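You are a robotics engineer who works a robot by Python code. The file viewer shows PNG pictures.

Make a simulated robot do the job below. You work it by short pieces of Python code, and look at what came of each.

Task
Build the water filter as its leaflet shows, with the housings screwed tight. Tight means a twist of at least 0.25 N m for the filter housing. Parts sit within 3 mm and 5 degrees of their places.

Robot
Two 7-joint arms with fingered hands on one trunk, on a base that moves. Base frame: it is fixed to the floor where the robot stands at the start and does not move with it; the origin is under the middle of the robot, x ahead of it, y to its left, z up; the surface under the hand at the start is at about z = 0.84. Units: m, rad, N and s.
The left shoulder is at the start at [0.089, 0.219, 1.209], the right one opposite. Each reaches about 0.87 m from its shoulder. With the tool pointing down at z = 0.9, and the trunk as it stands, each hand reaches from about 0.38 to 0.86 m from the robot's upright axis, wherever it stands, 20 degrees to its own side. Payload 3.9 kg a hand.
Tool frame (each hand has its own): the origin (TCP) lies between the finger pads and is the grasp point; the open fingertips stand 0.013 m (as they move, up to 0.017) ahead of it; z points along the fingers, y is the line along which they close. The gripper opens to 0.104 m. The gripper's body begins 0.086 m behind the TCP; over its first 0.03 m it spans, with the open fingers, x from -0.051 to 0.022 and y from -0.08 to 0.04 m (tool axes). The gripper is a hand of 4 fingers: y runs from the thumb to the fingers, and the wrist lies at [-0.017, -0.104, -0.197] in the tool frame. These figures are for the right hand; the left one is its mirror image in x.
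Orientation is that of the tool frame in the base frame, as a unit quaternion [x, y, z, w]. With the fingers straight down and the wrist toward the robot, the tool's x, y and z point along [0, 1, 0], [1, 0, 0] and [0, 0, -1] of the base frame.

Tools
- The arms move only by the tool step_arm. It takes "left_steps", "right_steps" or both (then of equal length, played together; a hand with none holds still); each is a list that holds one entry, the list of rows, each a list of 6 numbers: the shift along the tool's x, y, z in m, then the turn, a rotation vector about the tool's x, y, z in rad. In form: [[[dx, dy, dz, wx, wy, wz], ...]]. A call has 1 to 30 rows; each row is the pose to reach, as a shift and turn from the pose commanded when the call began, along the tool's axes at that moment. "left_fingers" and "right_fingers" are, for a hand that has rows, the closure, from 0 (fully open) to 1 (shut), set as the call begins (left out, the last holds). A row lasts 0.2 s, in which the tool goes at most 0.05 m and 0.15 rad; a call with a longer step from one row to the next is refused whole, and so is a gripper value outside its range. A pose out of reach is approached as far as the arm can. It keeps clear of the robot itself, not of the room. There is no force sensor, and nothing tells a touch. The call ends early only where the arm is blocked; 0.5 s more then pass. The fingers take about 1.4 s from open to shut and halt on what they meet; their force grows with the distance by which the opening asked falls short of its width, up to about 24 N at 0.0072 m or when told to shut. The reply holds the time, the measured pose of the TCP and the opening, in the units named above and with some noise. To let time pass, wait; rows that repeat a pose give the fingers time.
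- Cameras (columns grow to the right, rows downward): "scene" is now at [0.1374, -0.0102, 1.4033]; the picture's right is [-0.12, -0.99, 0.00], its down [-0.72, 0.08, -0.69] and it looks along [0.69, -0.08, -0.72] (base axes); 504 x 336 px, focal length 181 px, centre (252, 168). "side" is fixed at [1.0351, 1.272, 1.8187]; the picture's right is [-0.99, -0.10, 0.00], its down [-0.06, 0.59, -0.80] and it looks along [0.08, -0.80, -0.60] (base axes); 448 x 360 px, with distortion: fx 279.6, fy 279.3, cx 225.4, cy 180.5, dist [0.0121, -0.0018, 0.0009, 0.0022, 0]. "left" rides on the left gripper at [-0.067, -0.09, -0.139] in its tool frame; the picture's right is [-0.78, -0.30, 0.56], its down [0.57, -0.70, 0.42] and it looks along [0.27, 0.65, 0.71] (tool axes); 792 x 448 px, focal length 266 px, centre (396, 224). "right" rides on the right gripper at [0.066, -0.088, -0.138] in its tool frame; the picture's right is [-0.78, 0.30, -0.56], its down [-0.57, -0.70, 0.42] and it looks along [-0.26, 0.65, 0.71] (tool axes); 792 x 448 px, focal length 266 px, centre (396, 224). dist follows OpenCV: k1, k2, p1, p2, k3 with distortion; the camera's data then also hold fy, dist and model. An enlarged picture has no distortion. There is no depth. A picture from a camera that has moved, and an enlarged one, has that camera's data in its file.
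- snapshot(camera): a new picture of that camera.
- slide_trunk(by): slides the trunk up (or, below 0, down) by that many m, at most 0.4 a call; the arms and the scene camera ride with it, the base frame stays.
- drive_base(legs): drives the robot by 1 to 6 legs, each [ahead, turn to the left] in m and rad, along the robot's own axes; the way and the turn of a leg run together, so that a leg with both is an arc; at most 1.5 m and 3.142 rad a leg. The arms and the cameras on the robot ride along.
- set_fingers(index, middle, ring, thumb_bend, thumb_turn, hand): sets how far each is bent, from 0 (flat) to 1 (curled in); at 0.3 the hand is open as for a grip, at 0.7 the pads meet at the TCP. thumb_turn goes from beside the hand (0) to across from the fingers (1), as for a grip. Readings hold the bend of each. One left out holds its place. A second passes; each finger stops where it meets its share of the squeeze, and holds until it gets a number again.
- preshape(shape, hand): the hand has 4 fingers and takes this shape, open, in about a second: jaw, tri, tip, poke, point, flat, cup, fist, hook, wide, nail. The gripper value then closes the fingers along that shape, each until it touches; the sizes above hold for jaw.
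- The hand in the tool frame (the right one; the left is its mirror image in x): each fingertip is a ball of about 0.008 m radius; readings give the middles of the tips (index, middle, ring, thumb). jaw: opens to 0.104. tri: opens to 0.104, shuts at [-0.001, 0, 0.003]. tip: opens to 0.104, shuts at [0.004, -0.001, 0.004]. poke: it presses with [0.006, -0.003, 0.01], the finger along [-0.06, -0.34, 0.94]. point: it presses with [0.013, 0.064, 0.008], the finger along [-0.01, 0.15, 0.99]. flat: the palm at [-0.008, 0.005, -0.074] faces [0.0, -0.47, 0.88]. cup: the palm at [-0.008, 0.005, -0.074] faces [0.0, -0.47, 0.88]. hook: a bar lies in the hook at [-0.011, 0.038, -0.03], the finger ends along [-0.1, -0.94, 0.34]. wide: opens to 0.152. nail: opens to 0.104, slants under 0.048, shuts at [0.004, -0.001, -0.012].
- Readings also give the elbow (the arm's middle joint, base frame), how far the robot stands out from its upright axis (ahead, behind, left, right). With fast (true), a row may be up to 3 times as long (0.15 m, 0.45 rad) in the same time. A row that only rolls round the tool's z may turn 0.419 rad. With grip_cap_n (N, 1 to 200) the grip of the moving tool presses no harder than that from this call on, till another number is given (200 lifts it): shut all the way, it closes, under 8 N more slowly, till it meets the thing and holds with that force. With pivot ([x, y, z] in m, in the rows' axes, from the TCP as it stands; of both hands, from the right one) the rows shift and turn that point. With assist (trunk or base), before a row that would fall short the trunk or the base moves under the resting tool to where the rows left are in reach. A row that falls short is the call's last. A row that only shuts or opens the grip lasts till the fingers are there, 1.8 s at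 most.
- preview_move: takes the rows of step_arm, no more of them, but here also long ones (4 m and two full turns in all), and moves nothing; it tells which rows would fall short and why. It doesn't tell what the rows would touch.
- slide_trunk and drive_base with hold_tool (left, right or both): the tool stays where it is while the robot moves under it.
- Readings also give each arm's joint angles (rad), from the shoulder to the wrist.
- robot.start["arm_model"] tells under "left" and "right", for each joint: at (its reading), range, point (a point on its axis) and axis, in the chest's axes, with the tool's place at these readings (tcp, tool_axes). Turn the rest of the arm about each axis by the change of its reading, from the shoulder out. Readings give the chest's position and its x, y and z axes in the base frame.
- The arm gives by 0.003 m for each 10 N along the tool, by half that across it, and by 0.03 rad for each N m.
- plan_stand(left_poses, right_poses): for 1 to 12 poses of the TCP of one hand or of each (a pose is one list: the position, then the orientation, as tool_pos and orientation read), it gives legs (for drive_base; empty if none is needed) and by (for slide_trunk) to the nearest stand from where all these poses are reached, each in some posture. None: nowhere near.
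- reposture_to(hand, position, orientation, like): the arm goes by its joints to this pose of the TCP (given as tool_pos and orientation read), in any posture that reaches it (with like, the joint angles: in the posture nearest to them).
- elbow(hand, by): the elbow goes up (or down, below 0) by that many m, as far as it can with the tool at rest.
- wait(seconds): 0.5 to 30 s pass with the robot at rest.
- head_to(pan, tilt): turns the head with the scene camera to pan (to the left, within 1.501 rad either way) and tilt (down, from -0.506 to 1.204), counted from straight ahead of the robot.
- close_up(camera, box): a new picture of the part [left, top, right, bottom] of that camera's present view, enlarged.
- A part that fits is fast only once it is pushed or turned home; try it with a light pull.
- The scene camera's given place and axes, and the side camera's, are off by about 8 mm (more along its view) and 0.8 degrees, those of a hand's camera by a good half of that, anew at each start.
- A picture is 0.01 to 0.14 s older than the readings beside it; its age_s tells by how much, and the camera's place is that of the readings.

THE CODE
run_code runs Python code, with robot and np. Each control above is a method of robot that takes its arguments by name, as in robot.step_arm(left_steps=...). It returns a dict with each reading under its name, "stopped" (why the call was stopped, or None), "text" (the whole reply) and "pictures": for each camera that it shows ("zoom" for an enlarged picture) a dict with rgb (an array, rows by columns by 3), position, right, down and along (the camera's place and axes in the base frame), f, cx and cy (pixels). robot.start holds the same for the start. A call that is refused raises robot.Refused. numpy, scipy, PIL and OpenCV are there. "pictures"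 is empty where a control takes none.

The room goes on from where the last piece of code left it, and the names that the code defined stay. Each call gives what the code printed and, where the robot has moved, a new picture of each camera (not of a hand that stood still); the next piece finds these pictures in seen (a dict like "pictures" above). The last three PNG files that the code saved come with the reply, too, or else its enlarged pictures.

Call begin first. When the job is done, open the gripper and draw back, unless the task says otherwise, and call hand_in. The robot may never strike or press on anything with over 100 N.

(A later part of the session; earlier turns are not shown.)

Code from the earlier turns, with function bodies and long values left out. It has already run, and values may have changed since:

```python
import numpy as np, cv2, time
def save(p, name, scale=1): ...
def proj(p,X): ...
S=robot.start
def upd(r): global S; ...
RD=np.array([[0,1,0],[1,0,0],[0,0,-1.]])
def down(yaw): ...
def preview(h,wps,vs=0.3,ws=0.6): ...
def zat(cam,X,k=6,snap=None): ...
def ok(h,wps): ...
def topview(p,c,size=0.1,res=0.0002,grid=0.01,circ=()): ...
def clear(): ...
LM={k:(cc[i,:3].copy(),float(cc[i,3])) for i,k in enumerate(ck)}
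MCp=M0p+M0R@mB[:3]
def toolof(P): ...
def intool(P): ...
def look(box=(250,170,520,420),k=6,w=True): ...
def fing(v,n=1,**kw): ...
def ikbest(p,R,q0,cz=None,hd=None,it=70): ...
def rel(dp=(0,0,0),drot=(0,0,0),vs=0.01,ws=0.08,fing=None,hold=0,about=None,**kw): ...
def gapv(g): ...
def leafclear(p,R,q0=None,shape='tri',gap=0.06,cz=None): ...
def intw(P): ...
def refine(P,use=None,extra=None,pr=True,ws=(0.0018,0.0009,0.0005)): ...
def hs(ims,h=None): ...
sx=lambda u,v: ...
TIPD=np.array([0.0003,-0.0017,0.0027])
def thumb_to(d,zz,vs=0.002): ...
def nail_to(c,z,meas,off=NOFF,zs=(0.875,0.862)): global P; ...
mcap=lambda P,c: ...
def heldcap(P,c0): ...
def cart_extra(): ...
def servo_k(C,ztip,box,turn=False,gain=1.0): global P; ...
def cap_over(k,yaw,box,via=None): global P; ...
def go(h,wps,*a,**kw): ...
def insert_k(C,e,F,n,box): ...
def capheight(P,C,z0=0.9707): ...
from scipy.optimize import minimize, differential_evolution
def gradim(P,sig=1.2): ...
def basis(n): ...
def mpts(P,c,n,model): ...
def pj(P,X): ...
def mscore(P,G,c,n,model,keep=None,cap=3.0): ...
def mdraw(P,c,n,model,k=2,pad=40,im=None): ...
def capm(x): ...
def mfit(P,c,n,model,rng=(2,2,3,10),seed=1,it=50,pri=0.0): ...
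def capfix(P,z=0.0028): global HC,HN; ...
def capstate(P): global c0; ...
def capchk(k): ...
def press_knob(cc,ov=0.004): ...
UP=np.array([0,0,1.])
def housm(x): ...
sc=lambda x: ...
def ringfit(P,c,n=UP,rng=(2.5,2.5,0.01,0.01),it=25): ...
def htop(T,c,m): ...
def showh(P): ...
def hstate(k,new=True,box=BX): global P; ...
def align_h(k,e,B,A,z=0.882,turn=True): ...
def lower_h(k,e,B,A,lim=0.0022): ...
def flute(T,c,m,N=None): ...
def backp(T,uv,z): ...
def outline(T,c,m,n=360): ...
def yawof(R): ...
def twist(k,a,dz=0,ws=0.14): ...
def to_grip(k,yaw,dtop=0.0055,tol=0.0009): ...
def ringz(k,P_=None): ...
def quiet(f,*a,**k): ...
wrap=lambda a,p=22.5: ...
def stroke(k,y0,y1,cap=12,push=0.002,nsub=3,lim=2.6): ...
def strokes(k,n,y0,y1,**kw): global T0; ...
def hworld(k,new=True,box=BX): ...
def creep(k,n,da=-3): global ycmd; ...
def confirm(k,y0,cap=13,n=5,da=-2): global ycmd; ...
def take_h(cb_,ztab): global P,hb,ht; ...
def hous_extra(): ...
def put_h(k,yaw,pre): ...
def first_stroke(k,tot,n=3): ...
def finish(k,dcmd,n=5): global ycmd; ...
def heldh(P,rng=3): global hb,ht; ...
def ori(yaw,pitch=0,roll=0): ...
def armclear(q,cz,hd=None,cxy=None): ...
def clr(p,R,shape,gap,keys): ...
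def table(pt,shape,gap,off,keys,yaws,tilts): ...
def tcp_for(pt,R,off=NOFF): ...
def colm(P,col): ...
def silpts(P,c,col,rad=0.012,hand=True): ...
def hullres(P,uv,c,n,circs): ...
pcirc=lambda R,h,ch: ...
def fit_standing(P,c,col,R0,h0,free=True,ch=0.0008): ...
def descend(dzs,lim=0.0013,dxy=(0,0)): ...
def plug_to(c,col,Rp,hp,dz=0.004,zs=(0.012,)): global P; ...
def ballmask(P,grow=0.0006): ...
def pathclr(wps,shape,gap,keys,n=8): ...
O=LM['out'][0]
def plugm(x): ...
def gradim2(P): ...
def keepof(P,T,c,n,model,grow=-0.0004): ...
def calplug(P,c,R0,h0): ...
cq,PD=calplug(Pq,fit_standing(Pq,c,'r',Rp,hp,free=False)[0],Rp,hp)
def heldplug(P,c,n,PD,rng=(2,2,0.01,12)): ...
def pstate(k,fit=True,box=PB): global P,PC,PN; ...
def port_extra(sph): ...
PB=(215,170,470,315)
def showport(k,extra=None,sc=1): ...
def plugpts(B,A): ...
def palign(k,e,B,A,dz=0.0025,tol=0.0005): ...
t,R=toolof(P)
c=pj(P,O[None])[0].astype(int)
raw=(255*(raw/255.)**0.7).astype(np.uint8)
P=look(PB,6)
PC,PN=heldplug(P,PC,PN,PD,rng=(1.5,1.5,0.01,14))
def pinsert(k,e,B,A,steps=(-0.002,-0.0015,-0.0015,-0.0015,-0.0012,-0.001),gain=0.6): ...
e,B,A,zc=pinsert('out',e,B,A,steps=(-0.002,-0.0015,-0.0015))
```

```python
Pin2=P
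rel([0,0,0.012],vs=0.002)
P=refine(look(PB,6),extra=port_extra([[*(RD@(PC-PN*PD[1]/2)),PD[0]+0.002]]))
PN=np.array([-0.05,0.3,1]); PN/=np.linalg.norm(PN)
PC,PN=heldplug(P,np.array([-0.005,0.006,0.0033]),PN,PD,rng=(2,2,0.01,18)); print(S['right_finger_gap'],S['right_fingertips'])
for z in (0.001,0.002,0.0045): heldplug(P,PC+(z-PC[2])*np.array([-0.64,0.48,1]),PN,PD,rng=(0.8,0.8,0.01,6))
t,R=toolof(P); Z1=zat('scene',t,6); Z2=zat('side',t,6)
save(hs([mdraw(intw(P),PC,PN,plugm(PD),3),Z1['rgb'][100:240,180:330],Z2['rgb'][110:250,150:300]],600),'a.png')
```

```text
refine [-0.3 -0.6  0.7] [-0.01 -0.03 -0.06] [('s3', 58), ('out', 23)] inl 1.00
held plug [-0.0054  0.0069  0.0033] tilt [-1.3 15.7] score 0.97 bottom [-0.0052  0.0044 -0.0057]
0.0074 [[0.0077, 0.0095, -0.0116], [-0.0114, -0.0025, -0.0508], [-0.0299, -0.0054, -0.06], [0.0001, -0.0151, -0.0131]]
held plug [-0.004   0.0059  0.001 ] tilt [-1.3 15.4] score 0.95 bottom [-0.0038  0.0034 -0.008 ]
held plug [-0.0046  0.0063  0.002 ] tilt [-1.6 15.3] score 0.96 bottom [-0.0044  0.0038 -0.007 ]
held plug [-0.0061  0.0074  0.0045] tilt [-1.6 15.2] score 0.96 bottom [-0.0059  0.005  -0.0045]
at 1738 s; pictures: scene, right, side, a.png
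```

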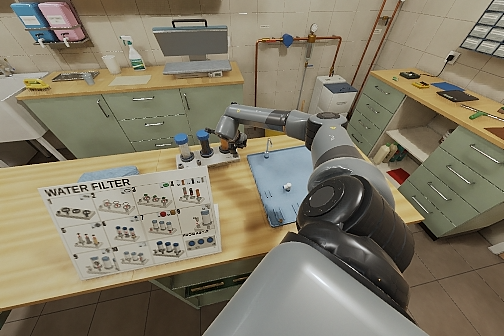

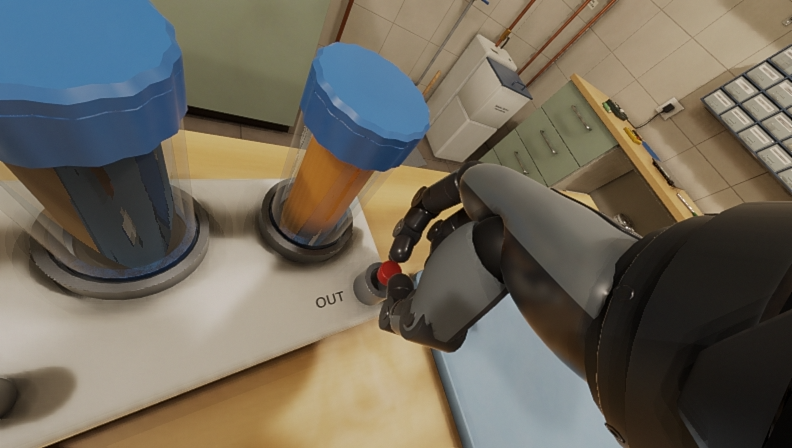

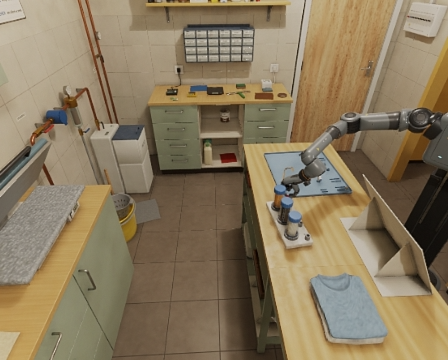

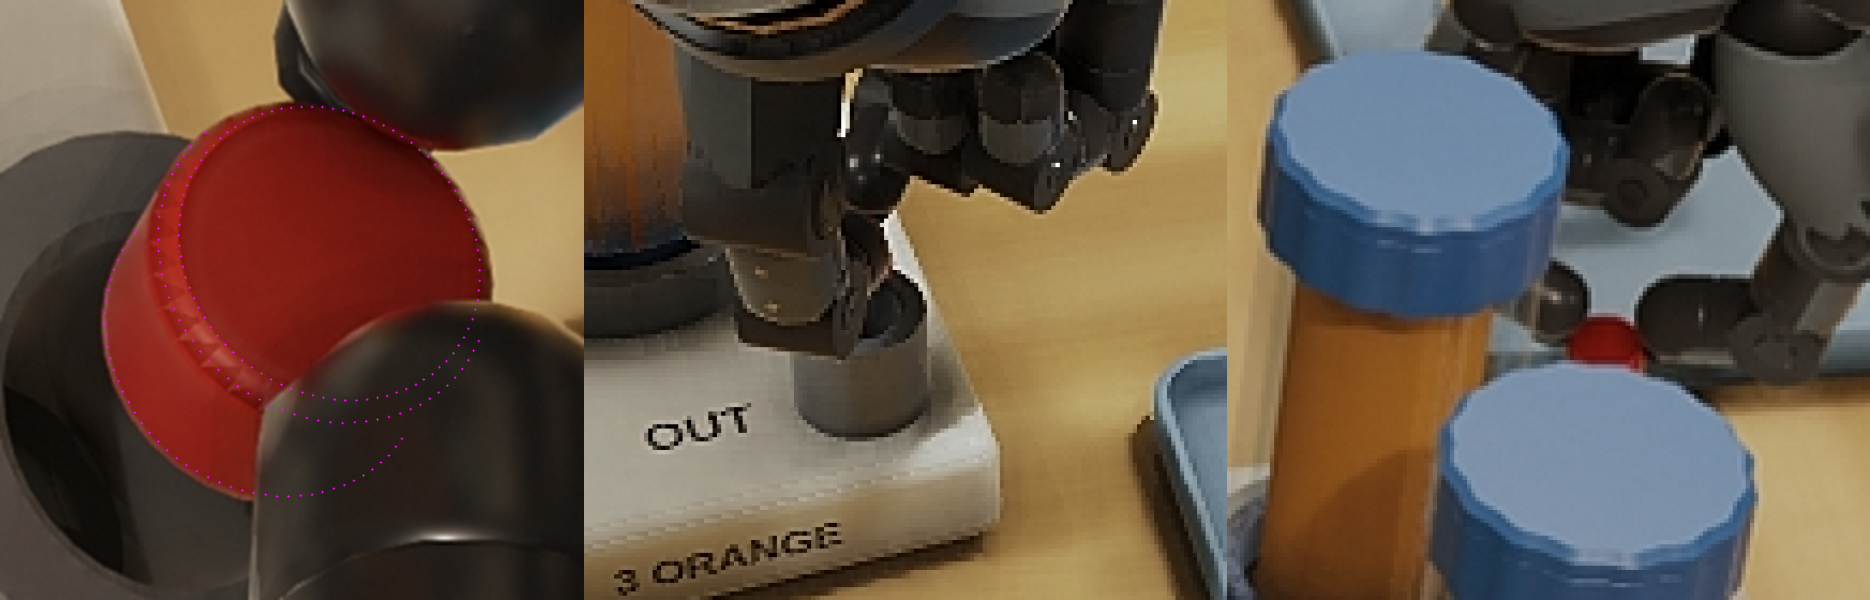

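```python
PC=np.array([-0.0054,0.0069,0.0033])
t,R=toolof(P); B=t+R@RD@(PC-PN*PD[1]); A=R@RD@PN; e=B-O
rel([-e[0],-e[1],0.005-e[2]],drot=np.degrees(np.cross(A,UP)),about=B,vs=0.003,ws=0.04)
e,B,A=pstate('out',box=PB)
e,B,A=palign('out',e,B,A,dz=0.0012,tol=0.0004)
save(hs([showport('out',plugpts(B,A)),mdraw(intw(P),PC,PN,plugm(PD),3)]),'a.png')
```

```text
refine [-0.5 -0.8  0.1] [-0.03 -0.01 -0.06] [('s3', 58), ('out', 22)] inl 0.97
held plug [-0.0054  0.007   0.0033] tilt [-1.2 13.8] score 0.97 bottom [-0.0052  0.0047 -0.0058]
   err [-0.82 -0.08  4.23] tilt [-0.9 -1.7] gap 0.0074
refine [-0.4 -1.  -0.2] [-0.02  0.   -0.05] [('s3', 58), ('out', 22)] inl 0.97
held plug [-0.0054  0.0069  0.0033] tilt [-1.3 13.8] score 0.96 bottom [-0.0052  0.0047 -0.0058]
   err [-0.65  0.01  1.1 ] tilt [-1.  -1.5] gap 0.0074
refine [-0.4 -1.   0.7] [-0.02 -0.02 -0.07] [('s3', 58), ('out', 20)] inl 0.96
held plug [-0.0054  0.007   0.0033] tilt [-2.5 14. ] score 0.96 bottom [-0.005   0.0047 -0.0058]
   err [ 0.62 -0.06  0.87] tilt [-1.9 -0.8] gap 0.0074
refine [-0.2 -0.1 -0.3] [-0.01 -0.01 -0.05] [('s3', 58), ('out', 20)] inl 0.97
held plug [-0.0054  0.007   0.0033] tilt [-1.6 13.7] score 0.96 bottom [-0.0051  0.0048 -0.0058]
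   err [0.65 0.25 1.75] tilt [-1.3 -1.6] gap 0.0074
refine [-0.2 -1.1 -0.2] [-0.03 -0.01 -0.07] [('s3', 59), ('out', 21)] inl 0.99
held plug [-0.0054  0.0077  0.0033] tilt [-1.3 12.4] score 0.98 bottom [-0.0052  0.0056 -0.0058]
   err [0.2  1.01 1.71] tilt [-1.7 -2.8] gap 0.0071
refine [ 0.4 -0.7  0. ] [-0.03 -0.02 -0.04] [('s3', 59), ('out', 21)] inl 0.97
held plug [-0.0054  0.0082  0.0033] tilt [-6.1 13.4] score 0.97 bottom [-0.0044  0.006  -0.0058]
   err [1.   0.1  0.65] tilt [-5.5  0.3] gap 0.0069
at 1745 s; pictures: scene, right, side, a.png
```

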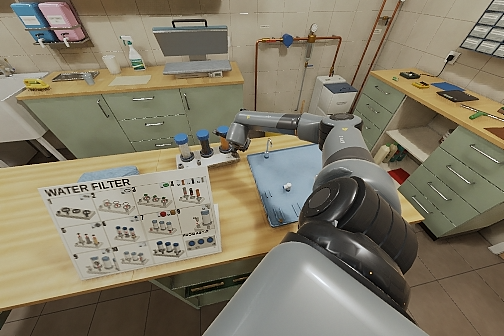

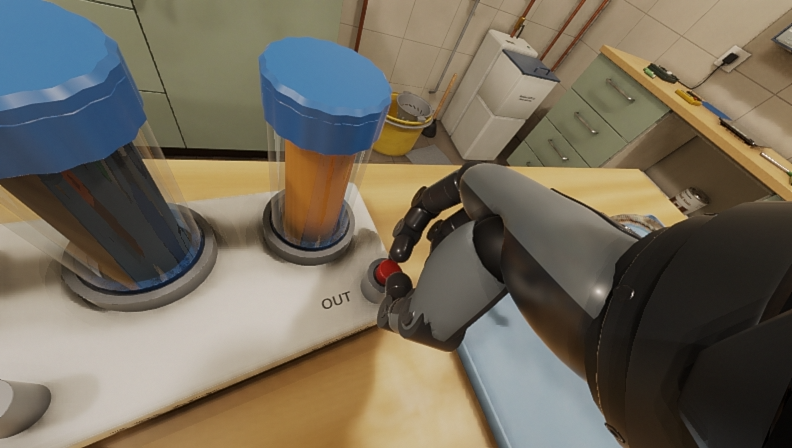

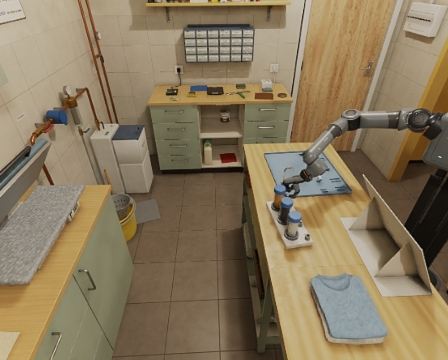

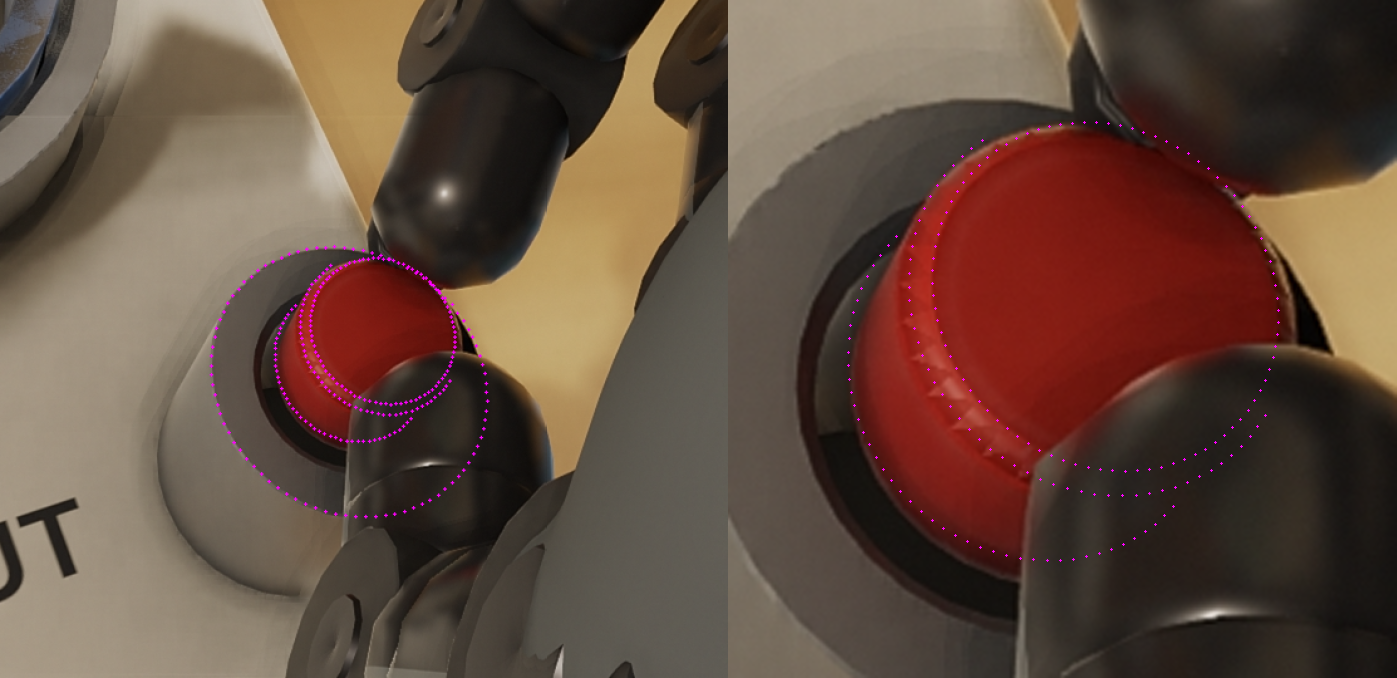

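```python
rel([-0.0011,-0.0004,-0.0027],vs=0.004,grip_cap_n=2); Pa=look((345,225,435,325),w=False); print(S['right_finger_gap'])
fing(gapv(0.016),2); Pb=look((345,225,435,325),w=False)
rel([0,0,0.008],vs=0.003); P=refine(look(PB,6),extra=port_extra([[0,0,-0.1,0.001]]))
save(hs([Pa['rgb'],Pb['rgb'],showport('out')]),'a.png')
```

```text
0.0069
refine [-0.6 -0.4  0.6] [-0.03 -0.01 -0.03] [('s3', 59), ('out', 33)] inl 0.98
at 1748 s; pictures: scene, right, side, a.png
```

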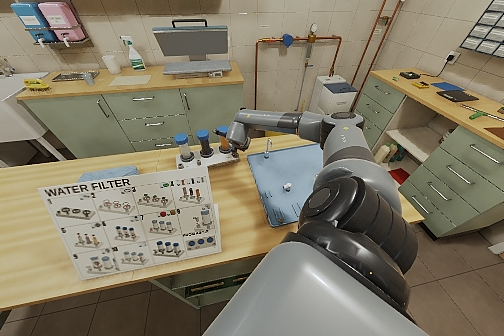

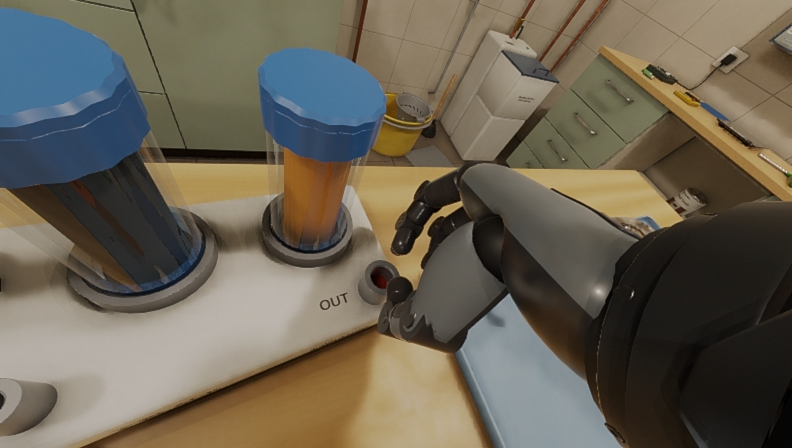

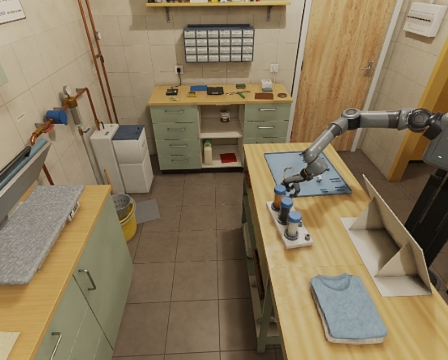

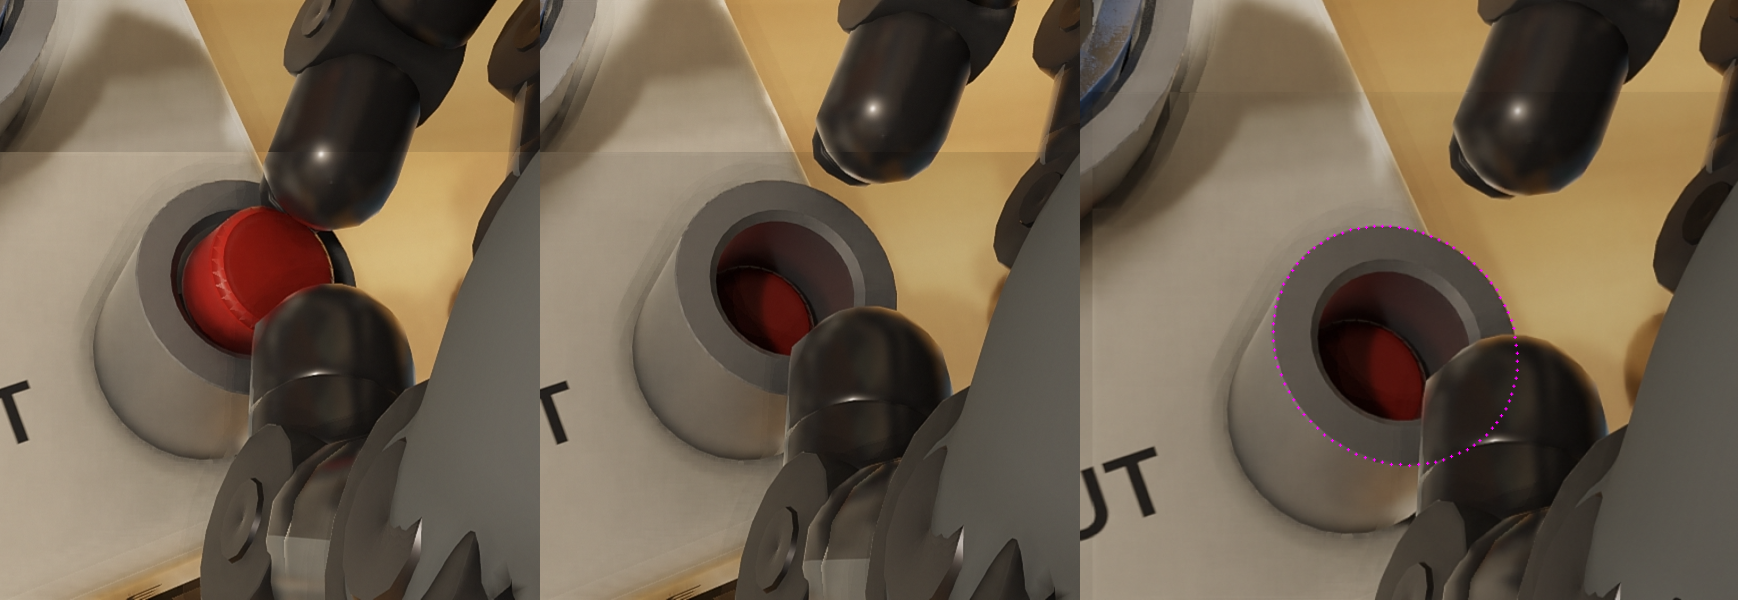

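```python
def depthscan(Q,k,r,arc=(130,230),rng=(0.004,0.03)):
    G=gradim2(Q); zs=np.arange(*rng,0.0002); sc=np.array([mscore(Q,G,LM[k][0]-[0,0,z],UP,[(r,0,*arc)],cap=4) for z in zs])
    pk=[i for i in range(1,len(zs)-1) if sc[i]>sc[i-1] and sc[i]>=sc[i+1]]; pk.sort(key=lambda i:-sc[i]); print([(round(zs[i]*1000,1),round(float(sc[i]),2)) for i in pk[:4]]); return zs[pk[0]]
d=depthscan(P,'out',0.0070)
print(toolof(P)[0])
# look from more nearly above
t,R=toolof(P); Rv=ori(-28,0,-14)
go('right',[((0.83,0.085,0.93),Rv)],vs=0.012,quiet=True)
P=refine(look((180,130,440,330),6),extra=port_extra([[0,0,-0.1,0.001]])); d=depthscan(P,'out',0.0070)
c=pj(P,O[None])[0].astype(int); raw=P['rgb'][c[1]-130:c[1]+130,c[0]-130:c[0]+130]; raw=(255*(raw/255.)**0.6).astype(np.uint8)
save(hs([cv2.resize(raw,None,fx=2.5,fy=2.5,interpolation=cv2.INTER_CUBIC),topview(P,O-[0,0,d],0.035,0.00006,circ=(0.0066,0.008))]),'a.png')
```

```text
[(np.float64(11.8), 0.97), (np.float64(12.6), 0.94), (np.float64(11.2), 0.93), (np.float64(26.2), 0.68)]
[0.8373 0.1261 0.896 ]
refine [-0.7 -0.8  0.3] [-0.03  0.01 -0.02] [('s3', 62), ('out', 48)] inl 0.98
[(np.float64(11.6), 0.95), (np.float64(13.0), 0.93), (np.float64(10.4), 0.88), (np.float64(7.8), 0.77)]
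at 1750 s; pictures: scene, right, side, a.png
```

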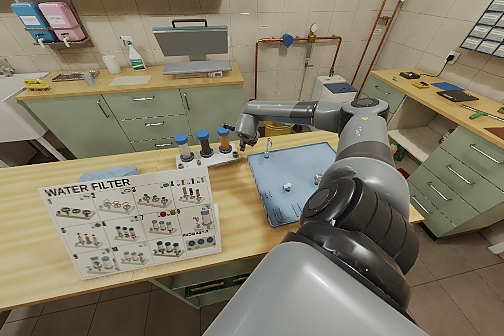

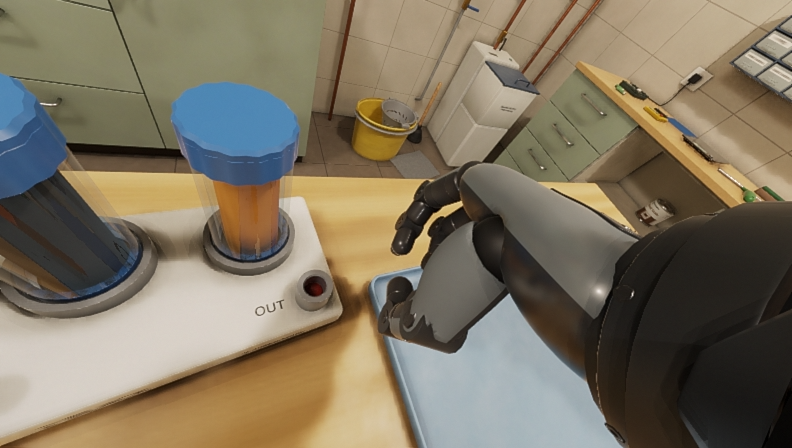

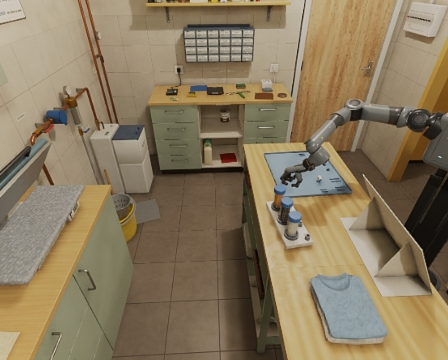

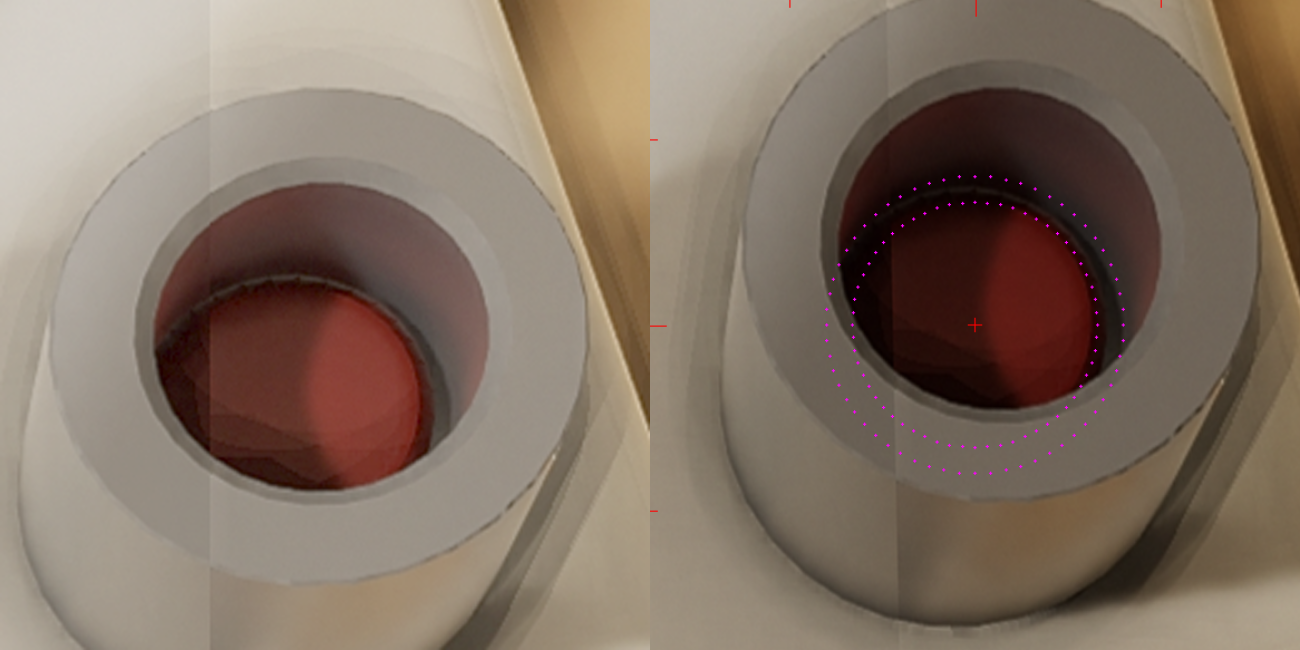

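```python
YEL=np.array([0.492,-0.04,0.849])
w=[((0.78,0.07,0.95),down(-28)),((0.66,0.0,0.95),down(-40)),((0.55,-0.05,0.93),down(-55)),((0.50,-0.05,0.90),down(-60))]
pathclr(w,'nail',0.016,['s1','s2','s3','riser','spout','spout2','elbow','gauge']); print(ok('right',w))
q=S['right_joint angles']
for p,R in w:
    r=ikbest(p,R,q,it=5); q=r[0]; print(q.round(2),'%.2f'%r[1],armclear(q,S['chest position'][2])[0],leafclear(p,R))
for yaw in (-120,-105,-90,-75,-60,-45,-30,-15):
    print(yaw,preview('right',w[:3]+[((0.50,-0.045,0.89),down(yaw)),((0.492,-0.04,0.85),down(yaw))],0.1,0.3)['text'][:90].replace('\n',' '), '%.3f'%leafclear((0.492,-0.04,0.85),down(yaw)))
```

```text
path ['34riser', '39spout', '70elbow', '74elbow']
True
[ 0.59  1.55 -0.81  1.62 -2.21  1.33 -1.47] 0.65 0.17753865463444152 0.11808893729373846
[ 0.41  1.88 -0.82  2.07 -2.1   1.36 -1.01] 0.44 0.15342297383007475 0.09405662404286713
[ 0.28  1.98 -0.86  2.35 -2.07  1.42 -0.55] 0.16 0.18208434748151744 0.09840603038258847
[ 0.21  1.82 -0.86  2.41 -2.16  1.55 -0.34] 0.11 0.18259375754972776 0.09289561364560031
-120 every row is in reach right fingertips at the last pose, as now bent (base frame): [[0.493 0.077
-105 every row is in reach right fingertips at the last pose, as now bent (base frame): [[0.498 0.068
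-90 every row is in reach right fingertips at the last pose, as now bent (base frame): [[0.502 0.071
-75 every row is in reach right fingertips at the last pose, as now bent (base frame): [[0.505 0.083
-60 every row is in reach right fingertips at the last pose, as now bent (base frame): [[0.508 0.082
-45 every row is in reach right fingertips at the last pose, as now bent (base frame): [[0.51, 0.079
-30 every row is in reach right fingertips at the last pose, as now bent (base frame): [[0.51, 0.091
-15 right hand would fall short: row 9 (row 9: joint 1, 2 at its end (1 is at the shoulder); s 0.112
at 1750 s; pictures: scene, side
```

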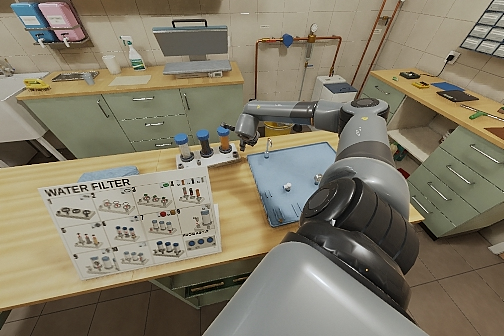

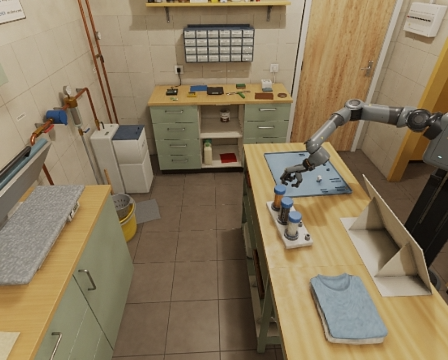

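```python
go('right',w,vs=0.025,ws=0.1,quiet=True); print(clear())
P=look((250,200,460,420),6); Py1=P
save(hs([P['rgb'],topview(P,[0.495,-0.04,0.8474],0.12,0.00015,circ=())],800),'a.png')
```

```text
elbow [ 0.49  -0.225  1.315] leaf 0.182 q [0.209, 1.819, -0.869, 2.402, -2.171, 1.546, -0.346]
at 1754 s; pictures: scene, right, side, a.png
```

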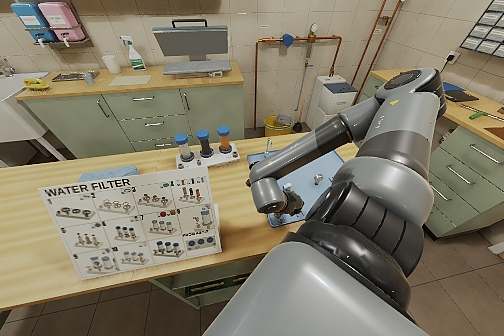

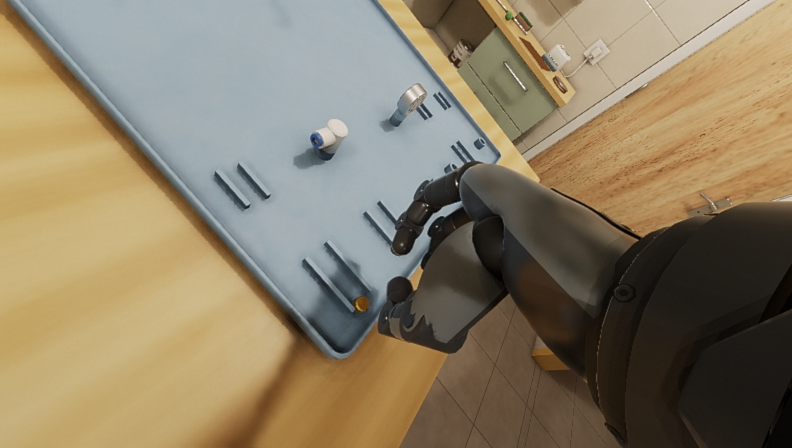

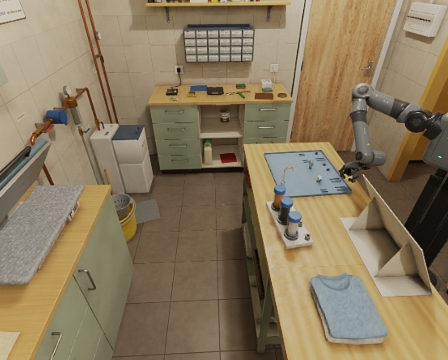

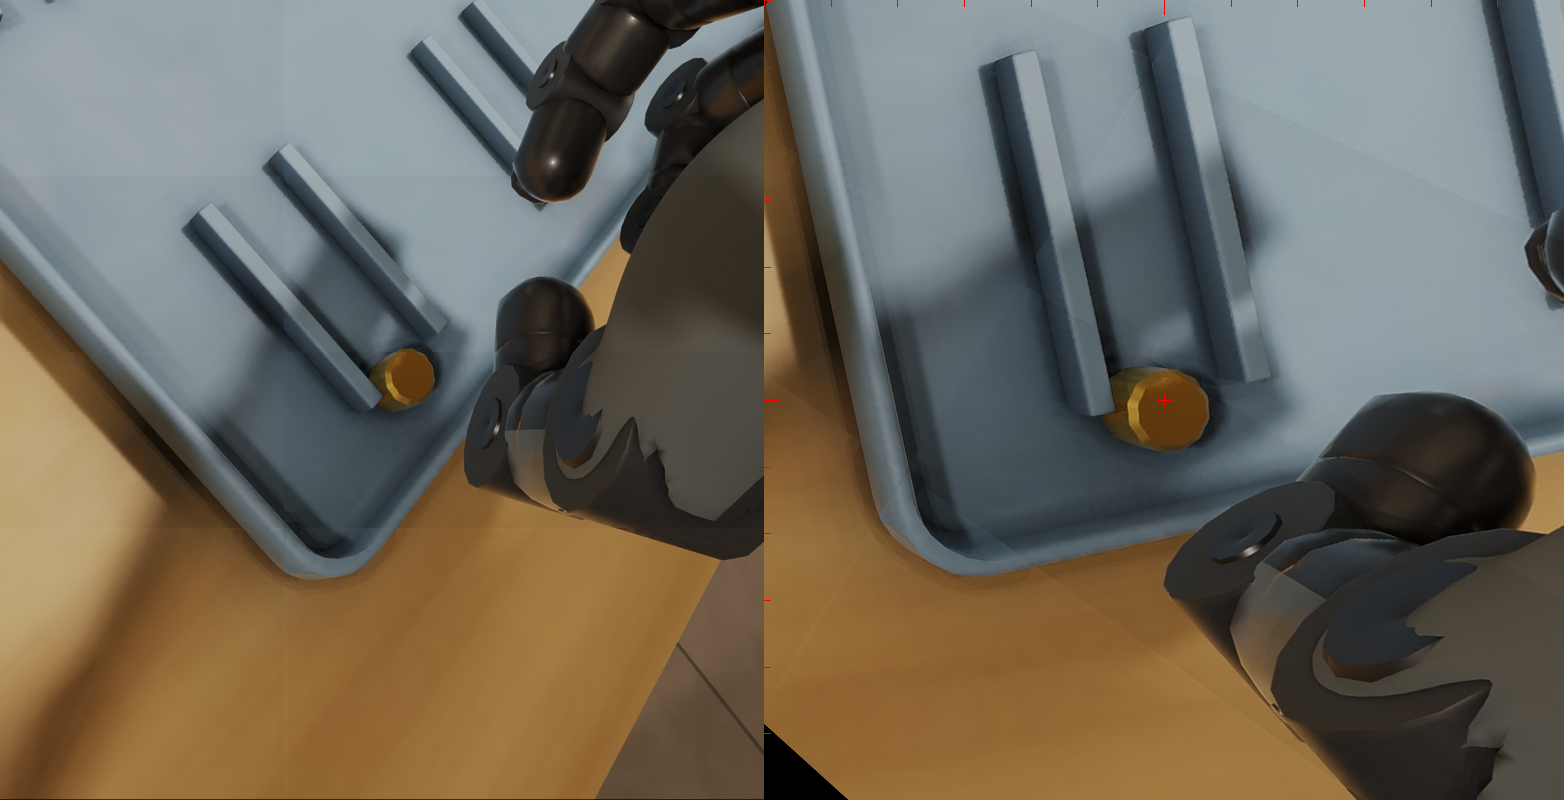

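```python
R=down(-88); go('right',[((0.497,-0.055,0.885),R)],vs=0.01,quiet=True); print(clear())
P=look((250,200,460,420),6); Py2=P
cy=np.array([0.495,-0.035,0])
ims=[]
for z in (0.8414,0.8454,0.8504,0.8534):
    a=topview(Py1,cy+[0,0,z],0.08,0.00018,circ=()).astype(float); b=topview(Py2,cy+[0,0,z],0.08,0.00018,circ=()).astype(float)
    g=lambda x:(np.clip(x.mean(2)/140,0,1)**0.7*255)
    ims.append(np.stack([g(a),g(b),g(b)],2).astype(np.uint8))
save(np.vstack([hs(ims[:2]),hs(ims[2:])]),'a.png',1.5); save(P['rgb'],'b.png',0.8)
```

```text
elbow [ 0.496 -0.224  1.288] leaf 0.152 q [0.197, 1.723, -0.857, 2.222, -1.929, 1.597, -0.059]
at 1756 s; pictures: scene, right, side, a.png, b.png
```

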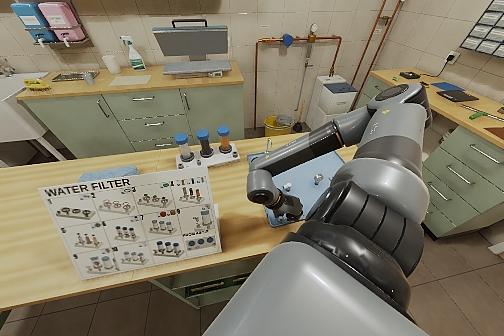

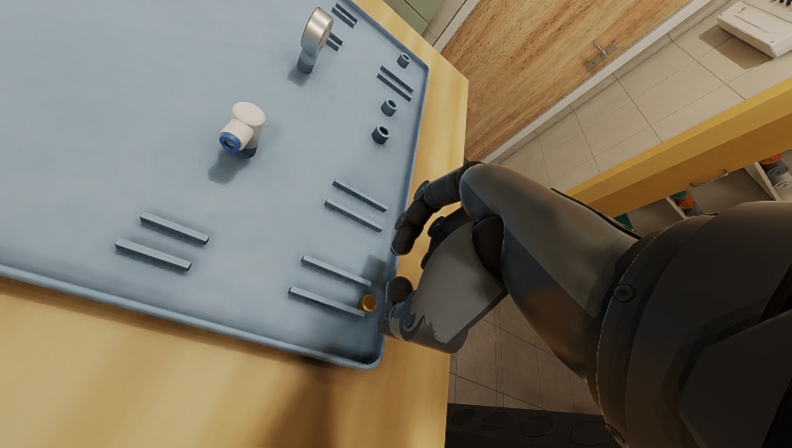

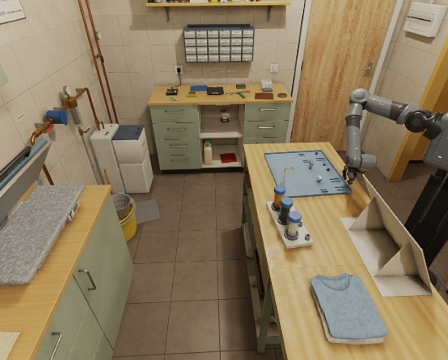

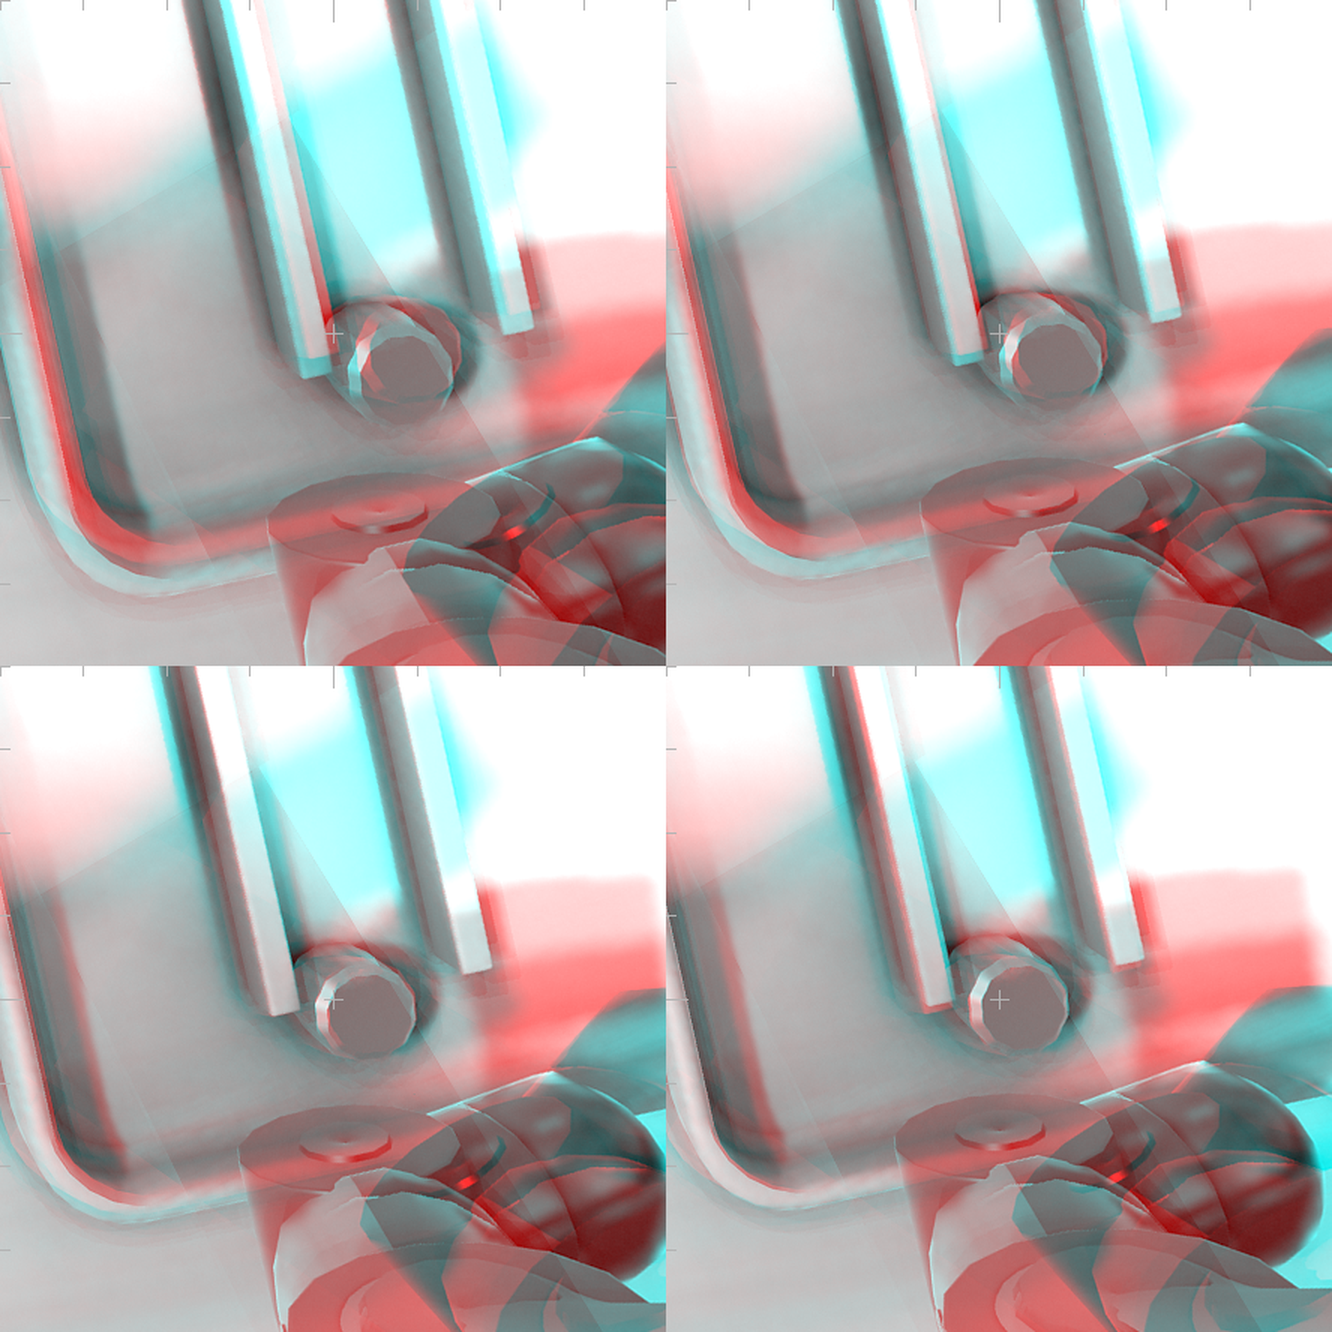

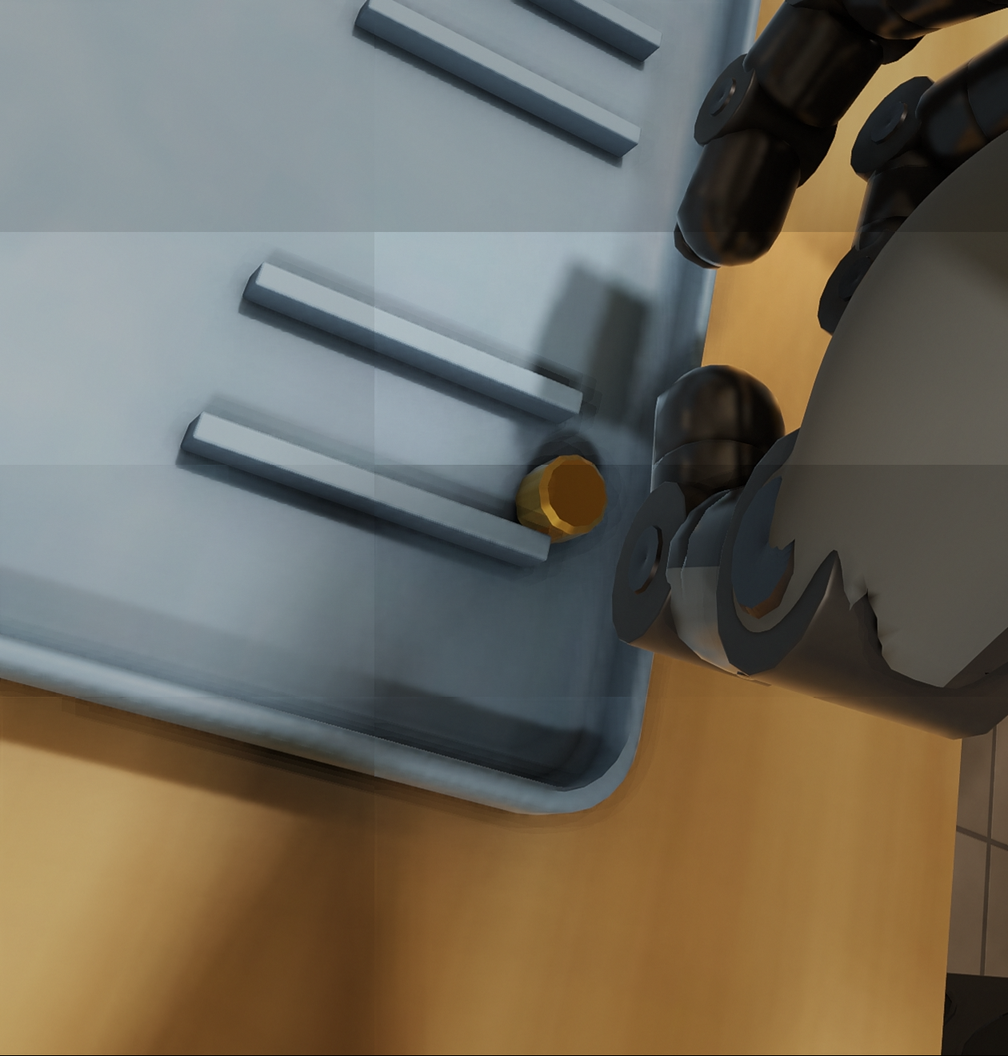

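```python
def height(Q,top,bot,z0=0.8414):
    b=backp(Q,np.array([bot],float),z0)[0]; zs=np.arange(0,0.02,0.0001); u=pj(Q,b+zs[:,None]*UP); i=np.linalg.norm(u-top,axis=1).argmin(); return b.round(4),round(zs[i]*1000,1),np.linalg.norm(u[i]-top).round(1)
print(height(Py2,np.array([193,437])/0.8,np.array([178,464])/0.8), height(Py2,np.array([255,279])/0.8,np.array([241,306])/0.8))
def crop(Q,c,s=130,k=3,g=0.7):
    raw=Q['rgb'][c[1]-s:c[1]+s,c[0]-s:c[0]+s]; raw=(255*(raw/255.)**g).astype(np.uint8); return cv2.resize(raw,None,fx=k,fy=k,interpolation=cv2.INTER_CUBIC)
def calplug(P,c,R0,h0,rg=1,dh=1.5,extra=None):
    G=gradim2(P); keep=keepof(P,P,c,UP,plugm((R0,h0,0.001)))
    r=differential_evolution(lambda x:-mscore(P,G,np.array([c[0]+x[0]/1e3,c[1]+x[1]/1e3,0.8414+x[3]/1e3]),UP,plugm(x[2:]/1e3),keep,cap=2.5),[(-rg,rg),(-rg,rg),(R0*1e3-.4,R0*1e3+.4),(h0*1e3-dh,h0*1e3+dh),(0.5,1.4)],seed=1,maxiter=50,popsize=12,tol=1e-4)
    x=r.x/1e3; print(r.x.round(2),r.fun); return np.array([c[0]+x[0],c[1]+x[1],0.8414+x[3]]),tuple(x[2:])
c1,D1=calplug(Py1,np.array([0.4935,-0.0385,0.8504]),0.006,0.009,2,2.5); c2,D2=calplug(Py2,np.array([0.4935,-0.0385,0.8504]),0.006,0.009,2,2.5); print(c1,c2)
save(hs([crop(Py2,(700,620)),mdraw(Py2,c2,UP,plugm(D2),4),mdraw(Py1,c1,UP,plugm(D1),4)],600),'a.png')
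```

```text
(array([ 0.545 , -0.0151,  0.8414]), np.float64(10.9), np.float64(13.3)) (array([ 0.5504, -0.039 ,  0.8414]), np.float64(9.6), np.float64(10.5))
[ 0.04 -1.4   6.2   8.52  1.08] -0.9441026483443574
[-1.17 -1.48  6.14  7.81  1.05] -0.9756672325489887
[ 0.4935 -0.0399  0.8499] [ 0.4923 -0.04    0.8492]
at 1756 s; pictures: a.png
```

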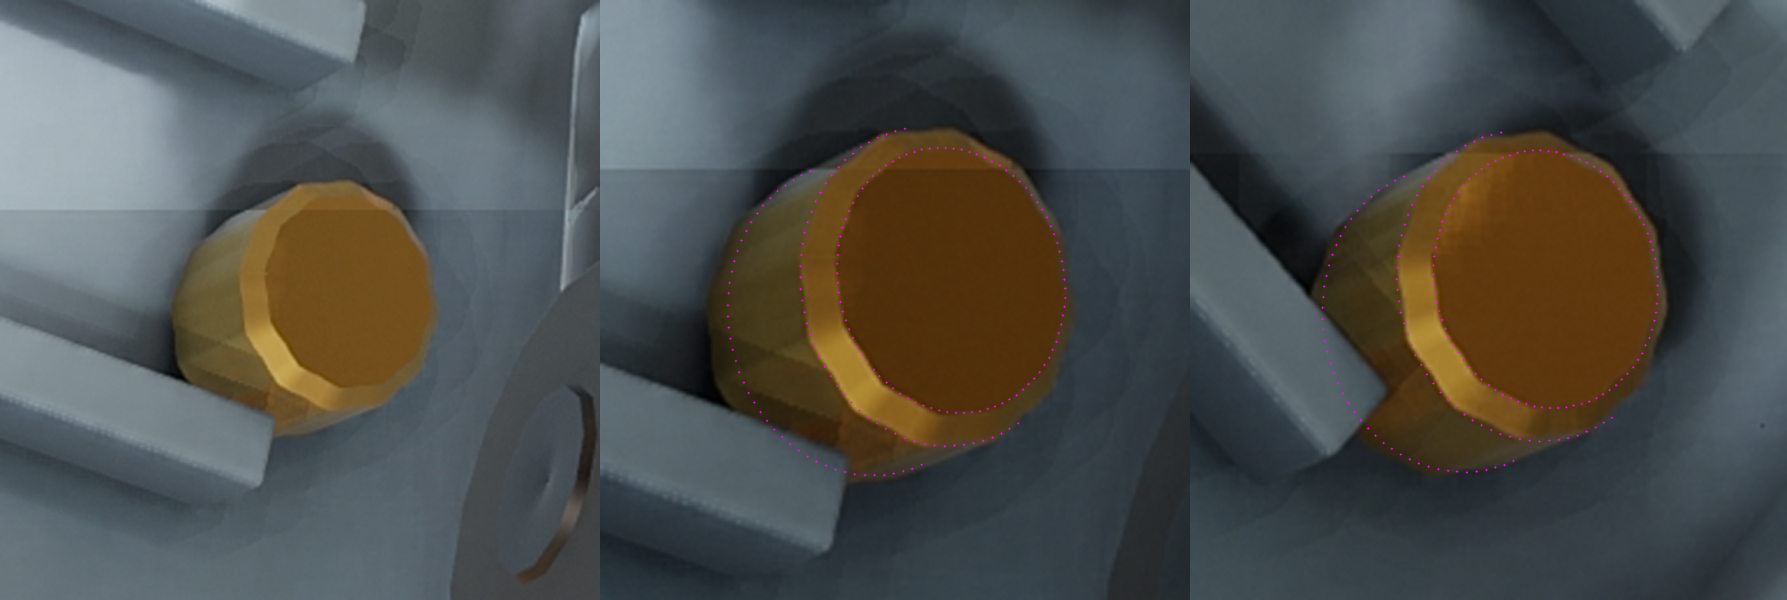

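```python
YEL=np.array([0.4929,-0.0398,0.8505]); Ry_=down(-62)
go('right',[((0.50,-0.05,0.905),Ry_)],vs=0.01,quiet=True)
upd(robot.preshape(shape='poke',hand='right'))
print({k:v for k,v in S.items() if 'right' in k and ('bend' in k or 'finger' in k)})
r=upd(robot.set_fingers(thumb_bend=0.3,thumb_turn=1.0,hand='right')); print(S['right_fingertips'])
P=look((300,200,460,380),6); im=P['rgb'].copy(); T=intool(P); x=P['tips'][0]+TIPD; uu=proj(T,x)[0]
cv2.circle(im,(int(uu[0]),int(uu[1])),int(0.0074/np.linalg.norm(x-MCp)*P['f']),(0,255,255),1); save(im,'a.png')
```

```text
{'right_finger_gap': 0.0, 'right_bend': [0.74, 0.91, 0.91, 1.0, 0.84], 'right_fingertips': [[0.0057, -0.0093, -0.0002], [-0.0111, -0.0035, -0.0432], [-0.0299, -0.0068, -0.0475], [0.0182, 0.0043, -0.0344]]}
[[0.0067, -0.0047, 0.0013], [-0.0117, -0.0024, -0.0459], [-0.0302, -0.0074, -0.0536], [0.0204, 0.0036, -0.0327]]
at 1761 s; pictures: scene, right, side, a.png
```

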